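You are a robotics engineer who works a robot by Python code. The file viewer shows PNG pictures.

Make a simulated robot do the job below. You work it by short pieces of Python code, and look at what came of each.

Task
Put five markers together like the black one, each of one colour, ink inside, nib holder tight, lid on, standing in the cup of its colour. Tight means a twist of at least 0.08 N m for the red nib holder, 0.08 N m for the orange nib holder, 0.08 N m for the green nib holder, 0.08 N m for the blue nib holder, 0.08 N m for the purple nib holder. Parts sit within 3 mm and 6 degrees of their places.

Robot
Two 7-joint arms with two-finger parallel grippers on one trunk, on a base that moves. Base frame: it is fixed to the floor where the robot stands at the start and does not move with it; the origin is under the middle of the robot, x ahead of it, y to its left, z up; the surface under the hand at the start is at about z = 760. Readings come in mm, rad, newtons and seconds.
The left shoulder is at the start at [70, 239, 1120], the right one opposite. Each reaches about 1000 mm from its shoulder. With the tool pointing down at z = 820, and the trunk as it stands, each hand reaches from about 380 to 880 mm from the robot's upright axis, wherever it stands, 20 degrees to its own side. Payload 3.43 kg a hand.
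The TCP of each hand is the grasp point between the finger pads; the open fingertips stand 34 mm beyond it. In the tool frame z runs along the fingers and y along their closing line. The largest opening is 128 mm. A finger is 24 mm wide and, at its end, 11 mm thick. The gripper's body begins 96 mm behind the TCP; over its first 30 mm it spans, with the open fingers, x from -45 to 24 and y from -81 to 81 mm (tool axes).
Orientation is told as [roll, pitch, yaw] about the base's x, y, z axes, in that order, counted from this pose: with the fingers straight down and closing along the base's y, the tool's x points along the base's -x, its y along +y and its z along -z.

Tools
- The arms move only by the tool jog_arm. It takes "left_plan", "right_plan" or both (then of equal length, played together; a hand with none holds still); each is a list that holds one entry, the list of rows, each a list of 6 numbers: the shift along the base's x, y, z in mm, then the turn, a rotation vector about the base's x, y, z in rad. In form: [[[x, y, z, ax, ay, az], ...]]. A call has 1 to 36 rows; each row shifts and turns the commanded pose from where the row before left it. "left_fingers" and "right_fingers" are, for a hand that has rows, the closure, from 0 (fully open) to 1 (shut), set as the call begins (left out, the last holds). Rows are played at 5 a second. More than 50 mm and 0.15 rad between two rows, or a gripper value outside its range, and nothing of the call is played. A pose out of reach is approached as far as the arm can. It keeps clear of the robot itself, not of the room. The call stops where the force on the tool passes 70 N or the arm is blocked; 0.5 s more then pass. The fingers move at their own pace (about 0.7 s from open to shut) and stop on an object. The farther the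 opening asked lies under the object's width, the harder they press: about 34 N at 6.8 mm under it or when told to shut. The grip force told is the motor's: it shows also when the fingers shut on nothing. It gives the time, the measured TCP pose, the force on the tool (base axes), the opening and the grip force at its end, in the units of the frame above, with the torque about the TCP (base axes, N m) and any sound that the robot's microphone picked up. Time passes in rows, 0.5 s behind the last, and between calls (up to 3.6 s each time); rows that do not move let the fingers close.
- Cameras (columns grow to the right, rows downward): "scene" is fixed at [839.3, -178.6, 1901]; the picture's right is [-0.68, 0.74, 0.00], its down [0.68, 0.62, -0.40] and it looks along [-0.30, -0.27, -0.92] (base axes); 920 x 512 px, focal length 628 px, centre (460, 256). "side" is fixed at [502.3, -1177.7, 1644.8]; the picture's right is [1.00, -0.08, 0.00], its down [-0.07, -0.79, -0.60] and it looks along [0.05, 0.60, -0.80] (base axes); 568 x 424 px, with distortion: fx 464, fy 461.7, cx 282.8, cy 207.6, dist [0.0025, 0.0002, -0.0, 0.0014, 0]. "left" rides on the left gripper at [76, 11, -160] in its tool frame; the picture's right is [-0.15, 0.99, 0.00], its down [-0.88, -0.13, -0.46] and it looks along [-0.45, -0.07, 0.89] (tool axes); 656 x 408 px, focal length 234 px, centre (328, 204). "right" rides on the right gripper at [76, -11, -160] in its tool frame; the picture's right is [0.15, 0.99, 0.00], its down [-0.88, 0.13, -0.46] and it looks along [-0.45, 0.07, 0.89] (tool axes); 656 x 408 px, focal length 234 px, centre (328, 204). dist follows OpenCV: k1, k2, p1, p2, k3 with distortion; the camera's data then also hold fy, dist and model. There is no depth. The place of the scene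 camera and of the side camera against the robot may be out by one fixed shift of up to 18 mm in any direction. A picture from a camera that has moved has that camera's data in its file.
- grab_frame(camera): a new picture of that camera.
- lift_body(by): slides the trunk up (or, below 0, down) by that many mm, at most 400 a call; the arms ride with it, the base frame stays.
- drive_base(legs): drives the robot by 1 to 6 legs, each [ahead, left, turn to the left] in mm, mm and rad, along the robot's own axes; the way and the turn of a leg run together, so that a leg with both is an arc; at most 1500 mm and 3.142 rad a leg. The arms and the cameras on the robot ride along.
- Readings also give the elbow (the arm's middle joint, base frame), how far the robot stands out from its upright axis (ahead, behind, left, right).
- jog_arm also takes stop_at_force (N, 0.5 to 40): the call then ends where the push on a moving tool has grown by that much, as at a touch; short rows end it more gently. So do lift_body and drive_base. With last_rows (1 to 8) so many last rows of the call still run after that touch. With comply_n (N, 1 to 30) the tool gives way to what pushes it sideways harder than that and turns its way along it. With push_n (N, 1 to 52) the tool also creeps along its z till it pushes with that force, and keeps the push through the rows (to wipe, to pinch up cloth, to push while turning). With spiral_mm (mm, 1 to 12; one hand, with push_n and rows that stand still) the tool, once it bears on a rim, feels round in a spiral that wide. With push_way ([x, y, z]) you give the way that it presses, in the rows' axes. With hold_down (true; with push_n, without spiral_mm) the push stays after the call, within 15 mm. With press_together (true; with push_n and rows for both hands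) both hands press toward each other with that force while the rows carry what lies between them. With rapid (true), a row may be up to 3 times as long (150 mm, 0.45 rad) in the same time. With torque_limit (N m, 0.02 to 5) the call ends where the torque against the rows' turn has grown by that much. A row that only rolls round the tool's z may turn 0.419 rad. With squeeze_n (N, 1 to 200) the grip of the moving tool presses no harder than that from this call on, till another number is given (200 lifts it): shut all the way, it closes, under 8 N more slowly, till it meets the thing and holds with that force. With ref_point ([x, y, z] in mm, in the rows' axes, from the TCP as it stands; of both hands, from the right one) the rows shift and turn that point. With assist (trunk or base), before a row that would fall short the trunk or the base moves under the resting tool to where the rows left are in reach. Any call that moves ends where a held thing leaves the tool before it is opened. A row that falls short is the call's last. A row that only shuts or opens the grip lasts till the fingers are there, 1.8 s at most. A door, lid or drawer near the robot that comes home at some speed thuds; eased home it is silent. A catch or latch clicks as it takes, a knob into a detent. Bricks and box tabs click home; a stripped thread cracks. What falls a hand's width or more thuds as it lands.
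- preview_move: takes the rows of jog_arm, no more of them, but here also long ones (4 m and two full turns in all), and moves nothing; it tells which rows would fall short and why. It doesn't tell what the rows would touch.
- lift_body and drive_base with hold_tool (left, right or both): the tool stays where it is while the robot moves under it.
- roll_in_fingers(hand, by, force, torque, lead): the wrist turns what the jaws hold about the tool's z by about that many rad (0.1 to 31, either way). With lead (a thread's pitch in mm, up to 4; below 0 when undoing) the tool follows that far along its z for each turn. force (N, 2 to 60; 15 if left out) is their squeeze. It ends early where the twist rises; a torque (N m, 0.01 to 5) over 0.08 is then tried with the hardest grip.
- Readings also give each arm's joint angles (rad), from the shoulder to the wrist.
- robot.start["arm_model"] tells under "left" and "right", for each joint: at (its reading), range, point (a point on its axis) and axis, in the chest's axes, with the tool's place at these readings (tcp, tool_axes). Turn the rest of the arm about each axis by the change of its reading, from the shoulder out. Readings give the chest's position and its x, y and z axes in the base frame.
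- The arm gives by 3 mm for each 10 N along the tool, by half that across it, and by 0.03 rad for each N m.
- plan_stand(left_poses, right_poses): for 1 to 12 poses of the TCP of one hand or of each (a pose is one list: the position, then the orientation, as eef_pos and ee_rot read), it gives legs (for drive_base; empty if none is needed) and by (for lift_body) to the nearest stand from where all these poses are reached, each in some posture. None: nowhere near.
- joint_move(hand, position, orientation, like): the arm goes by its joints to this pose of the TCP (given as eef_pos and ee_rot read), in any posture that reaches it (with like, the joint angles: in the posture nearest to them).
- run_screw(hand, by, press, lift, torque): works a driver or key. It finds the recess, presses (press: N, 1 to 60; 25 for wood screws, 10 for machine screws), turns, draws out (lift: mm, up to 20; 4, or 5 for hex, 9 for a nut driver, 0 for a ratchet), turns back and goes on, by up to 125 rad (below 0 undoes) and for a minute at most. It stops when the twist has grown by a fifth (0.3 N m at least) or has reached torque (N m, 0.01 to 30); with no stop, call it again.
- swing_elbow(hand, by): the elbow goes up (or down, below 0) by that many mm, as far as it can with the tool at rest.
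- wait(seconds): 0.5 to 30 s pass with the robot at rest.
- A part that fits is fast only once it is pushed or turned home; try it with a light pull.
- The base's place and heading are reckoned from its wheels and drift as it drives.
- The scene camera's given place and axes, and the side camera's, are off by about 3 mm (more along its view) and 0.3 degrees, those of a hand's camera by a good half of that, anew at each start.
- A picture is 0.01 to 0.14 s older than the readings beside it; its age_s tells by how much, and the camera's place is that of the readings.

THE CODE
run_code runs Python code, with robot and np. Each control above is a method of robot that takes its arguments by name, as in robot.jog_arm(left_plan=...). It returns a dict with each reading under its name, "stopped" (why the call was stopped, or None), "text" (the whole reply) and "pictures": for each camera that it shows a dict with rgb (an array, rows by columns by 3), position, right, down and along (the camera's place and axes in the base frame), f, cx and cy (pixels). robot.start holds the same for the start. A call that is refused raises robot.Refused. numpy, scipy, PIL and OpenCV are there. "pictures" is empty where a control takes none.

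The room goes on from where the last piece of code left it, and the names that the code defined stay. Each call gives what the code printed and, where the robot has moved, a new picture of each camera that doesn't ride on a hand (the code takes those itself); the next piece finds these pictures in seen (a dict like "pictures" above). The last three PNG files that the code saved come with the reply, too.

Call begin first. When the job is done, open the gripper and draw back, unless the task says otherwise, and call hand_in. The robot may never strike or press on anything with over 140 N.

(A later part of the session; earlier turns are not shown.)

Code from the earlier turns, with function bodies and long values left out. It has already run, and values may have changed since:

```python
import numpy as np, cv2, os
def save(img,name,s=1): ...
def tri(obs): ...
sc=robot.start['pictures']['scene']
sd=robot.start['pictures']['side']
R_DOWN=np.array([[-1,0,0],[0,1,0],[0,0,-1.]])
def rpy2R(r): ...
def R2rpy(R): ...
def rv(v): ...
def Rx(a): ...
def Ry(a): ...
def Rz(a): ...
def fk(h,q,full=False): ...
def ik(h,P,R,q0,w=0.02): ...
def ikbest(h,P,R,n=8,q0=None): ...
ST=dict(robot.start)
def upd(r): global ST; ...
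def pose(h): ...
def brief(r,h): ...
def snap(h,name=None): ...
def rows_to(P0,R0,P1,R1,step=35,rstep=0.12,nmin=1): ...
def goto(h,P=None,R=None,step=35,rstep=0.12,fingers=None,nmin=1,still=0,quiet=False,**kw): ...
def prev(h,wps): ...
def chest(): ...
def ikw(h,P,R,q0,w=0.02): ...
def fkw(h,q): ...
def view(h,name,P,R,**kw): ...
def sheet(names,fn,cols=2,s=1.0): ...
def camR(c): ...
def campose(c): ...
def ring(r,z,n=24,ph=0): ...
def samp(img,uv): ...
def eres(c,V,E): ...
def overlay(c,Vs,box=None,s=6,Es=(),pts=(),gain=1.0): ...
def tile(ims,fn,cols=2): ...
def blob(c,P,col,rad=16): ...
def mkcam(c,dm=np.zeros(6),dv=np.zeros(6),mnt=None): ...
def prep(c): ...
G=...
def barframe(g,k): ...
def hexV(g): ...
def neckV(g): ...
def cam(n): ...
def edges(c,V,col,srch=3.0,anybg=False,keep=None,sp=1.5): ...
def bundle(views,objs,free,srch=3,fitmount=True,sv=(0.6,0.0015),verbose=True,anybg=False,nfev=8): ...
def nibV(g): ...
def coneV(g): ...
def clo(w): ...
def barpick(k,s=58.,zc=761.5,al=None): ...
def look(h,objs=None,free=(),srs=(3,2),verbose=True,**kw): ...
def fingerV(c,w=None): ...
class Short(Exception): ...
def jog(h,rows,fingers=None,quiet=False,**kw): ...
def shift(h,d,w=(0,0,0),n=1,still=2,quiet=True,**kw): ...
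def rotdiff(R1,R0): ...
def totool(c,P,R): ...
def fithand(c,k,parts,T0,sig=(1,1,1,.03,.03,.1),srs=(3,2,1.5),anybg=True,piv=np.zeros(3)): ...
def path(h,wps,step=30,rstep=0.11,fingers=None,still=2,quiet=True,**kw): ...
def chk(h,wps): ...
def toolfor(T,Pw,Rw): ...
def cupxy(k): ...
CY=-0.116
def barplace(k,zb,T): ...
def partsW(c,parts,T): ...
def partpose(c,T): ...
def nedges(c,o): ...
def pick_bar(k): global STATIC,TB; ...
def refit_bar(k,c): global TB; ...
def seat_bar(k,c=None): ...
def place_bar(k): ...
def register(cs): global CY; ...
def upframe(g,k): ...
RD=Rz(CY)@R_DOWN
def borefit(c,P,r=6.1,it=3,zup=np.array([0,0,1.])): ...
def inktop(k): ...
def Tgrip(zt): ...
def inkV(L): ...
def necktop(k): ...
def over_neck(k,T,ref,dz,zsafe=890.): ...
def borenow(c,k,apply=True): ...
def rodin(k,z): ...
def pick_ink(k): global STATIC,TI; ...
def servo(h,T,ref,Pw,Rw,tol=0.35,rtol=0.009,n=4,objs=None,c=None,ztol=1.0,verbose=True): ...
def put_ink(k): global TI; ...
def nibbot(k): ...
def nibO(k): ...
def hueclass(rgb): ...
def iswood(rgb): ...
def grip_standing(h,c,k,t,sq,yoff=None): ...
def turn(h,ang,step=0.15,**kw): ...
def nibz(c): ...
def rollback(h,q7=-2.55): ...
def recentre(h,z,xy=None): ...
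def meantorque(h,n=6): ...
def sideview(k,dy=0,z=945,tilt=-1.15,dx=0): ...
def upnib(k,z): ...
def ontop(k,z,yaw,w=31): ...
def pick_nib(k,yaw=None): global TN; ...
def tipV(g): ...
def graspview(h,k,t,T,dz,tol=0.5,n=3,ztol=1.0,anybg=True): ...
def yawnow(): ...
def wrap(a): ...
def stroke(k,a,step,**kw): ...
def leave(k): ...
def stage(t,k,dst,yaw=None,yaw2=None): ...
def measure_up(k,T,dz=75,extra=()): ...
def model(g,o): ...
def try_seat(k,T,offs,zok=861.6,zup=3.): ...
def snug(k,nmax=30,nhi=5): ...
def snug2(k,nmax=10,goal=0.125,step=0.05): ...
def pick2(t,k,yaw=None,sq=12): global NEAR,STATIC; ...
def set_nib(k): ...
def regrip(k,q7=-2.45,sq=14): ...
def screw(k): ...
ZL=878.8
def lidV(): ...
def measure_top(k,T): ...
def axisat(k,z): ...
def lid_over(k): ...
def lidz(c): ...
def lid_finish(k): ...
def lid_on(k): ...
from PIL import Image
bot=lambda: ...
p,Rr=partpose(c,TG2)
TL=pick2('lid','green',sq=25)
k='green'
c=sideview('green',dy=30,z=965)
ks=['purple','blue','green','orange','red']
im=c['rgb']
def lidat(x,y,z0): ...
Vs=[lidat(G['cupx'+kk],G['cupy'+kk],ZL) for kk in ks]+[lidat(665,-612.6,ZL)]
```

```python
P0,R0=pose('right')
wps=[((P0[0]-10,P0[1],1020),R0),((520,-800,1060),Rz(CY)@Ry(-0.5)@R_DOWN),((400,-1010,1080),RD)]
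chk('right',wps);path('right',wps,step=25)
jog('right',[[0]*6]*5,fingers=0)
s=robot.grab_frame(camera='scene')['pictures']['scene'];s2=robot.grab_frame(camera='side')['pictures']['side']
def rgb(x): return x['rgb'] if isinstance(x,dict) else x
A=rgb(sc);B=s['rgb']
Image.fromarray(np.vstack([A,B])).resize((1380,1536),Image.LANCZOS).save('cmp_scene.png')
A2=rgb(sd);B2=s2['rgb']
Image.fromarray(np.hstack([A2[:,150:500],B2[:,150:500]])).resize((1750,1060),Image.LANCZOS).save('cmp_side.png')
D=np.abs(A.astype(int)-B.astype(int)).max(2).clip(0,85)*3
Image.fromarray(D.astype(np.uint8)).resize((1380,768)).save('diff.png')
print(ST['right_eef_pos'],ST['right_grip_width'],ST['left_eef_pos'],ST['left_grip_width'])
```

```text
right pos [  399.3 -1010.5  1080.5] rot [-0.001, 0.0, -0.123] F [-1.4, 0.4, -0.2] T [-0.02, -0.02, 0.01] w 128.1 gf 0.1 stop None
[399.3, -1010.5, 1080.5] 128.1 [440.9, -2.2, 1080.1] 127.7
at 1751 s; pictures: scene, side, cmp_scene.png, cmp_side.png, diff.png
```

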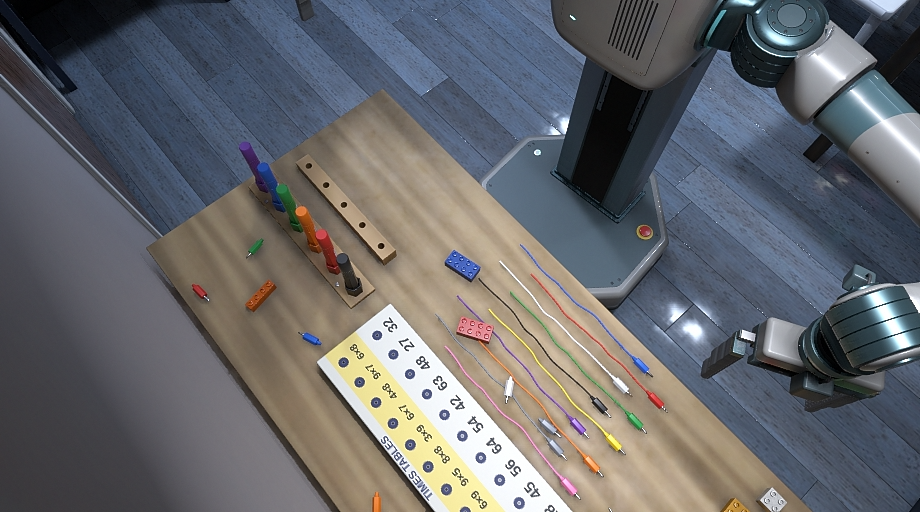

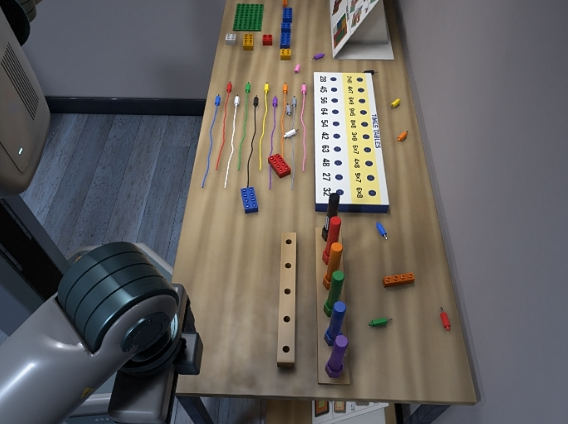

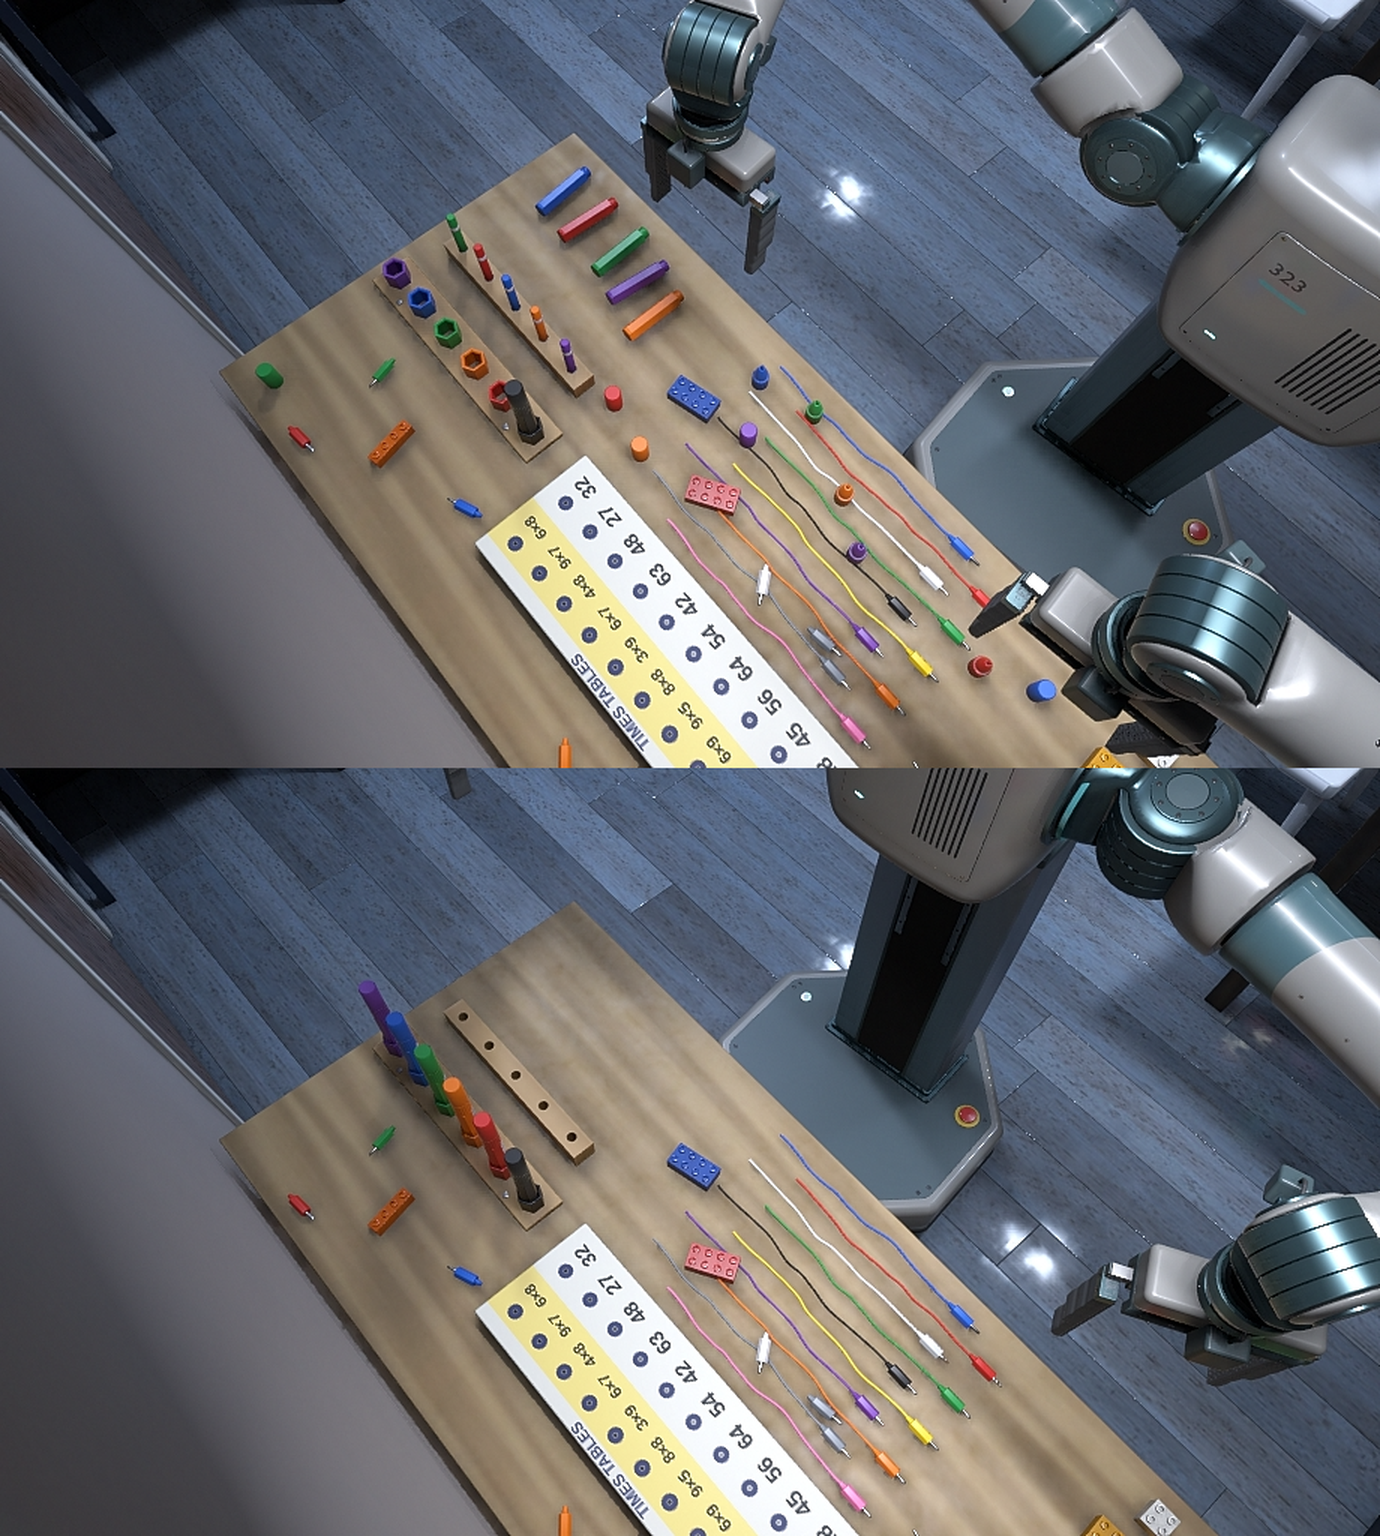

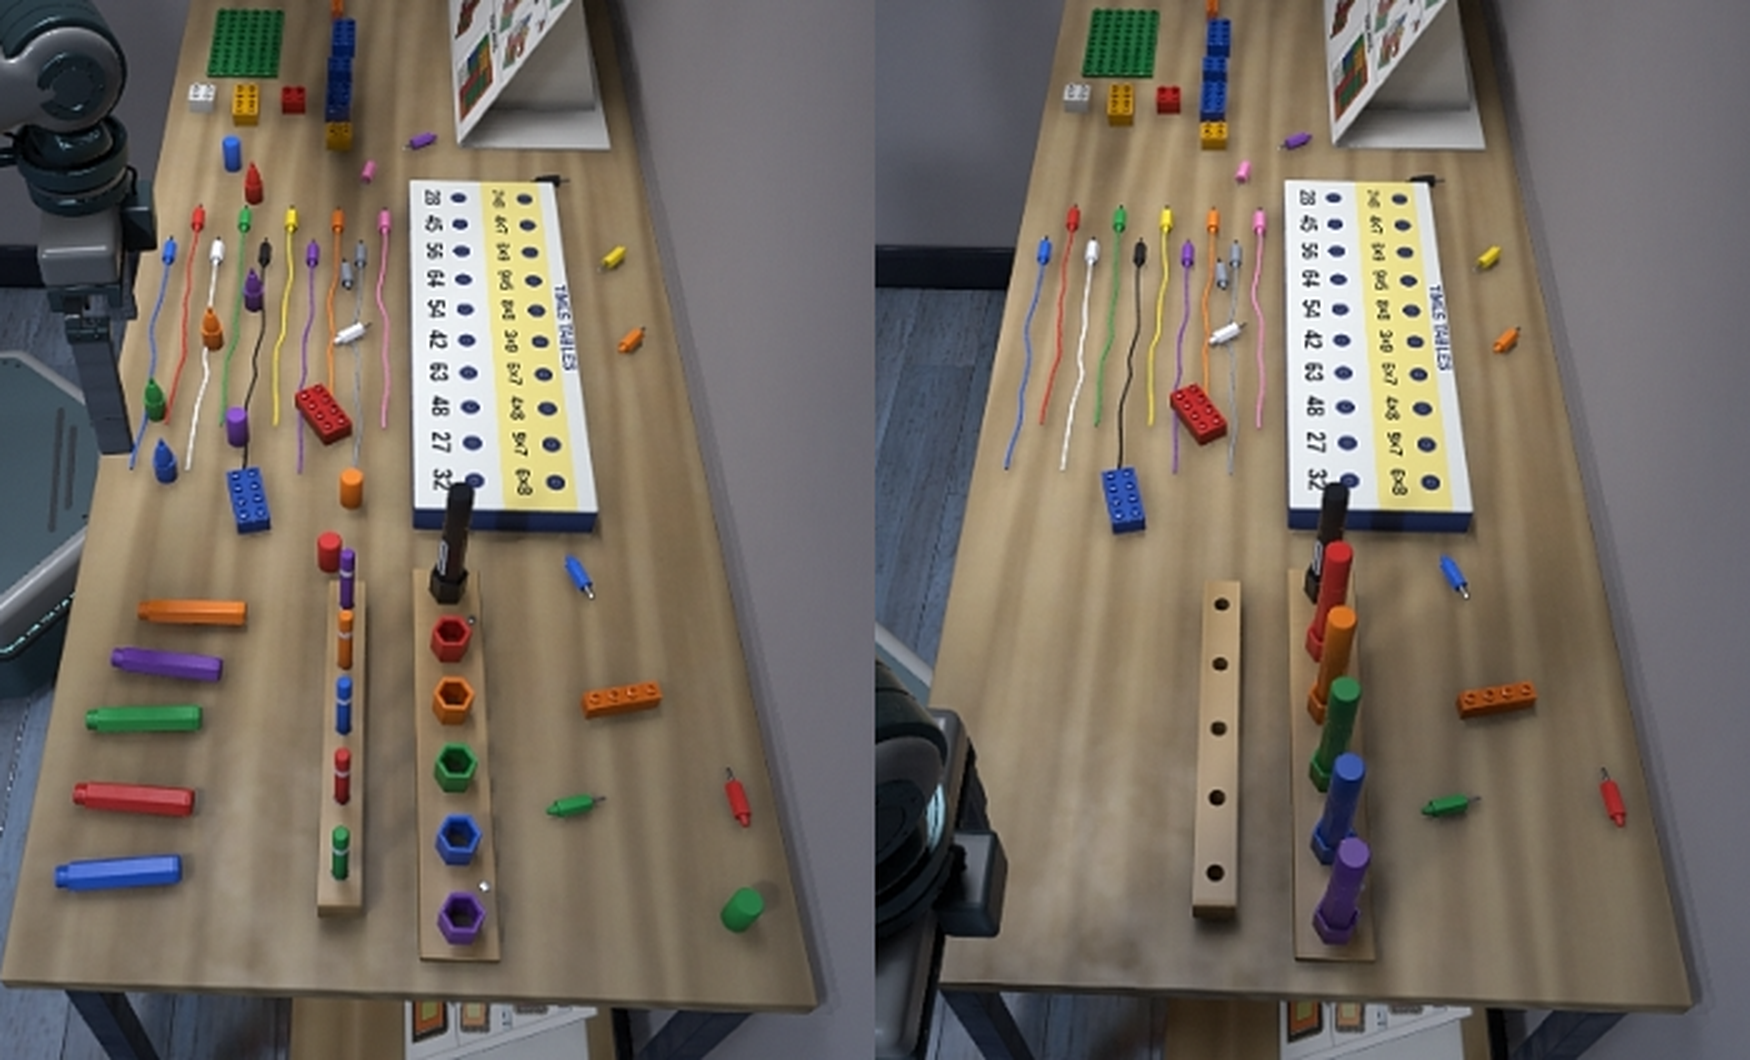

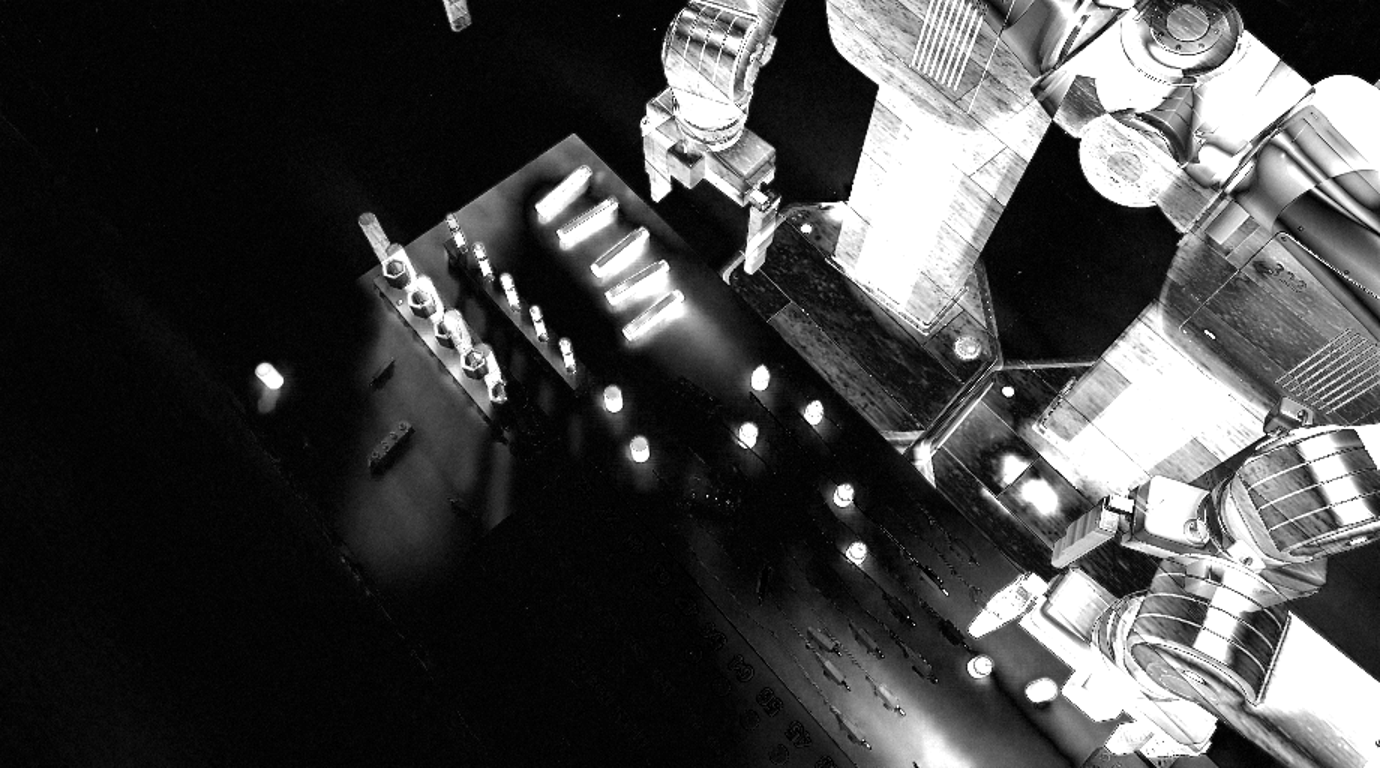

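Request:
hand_in()

```text
Handed in.
```

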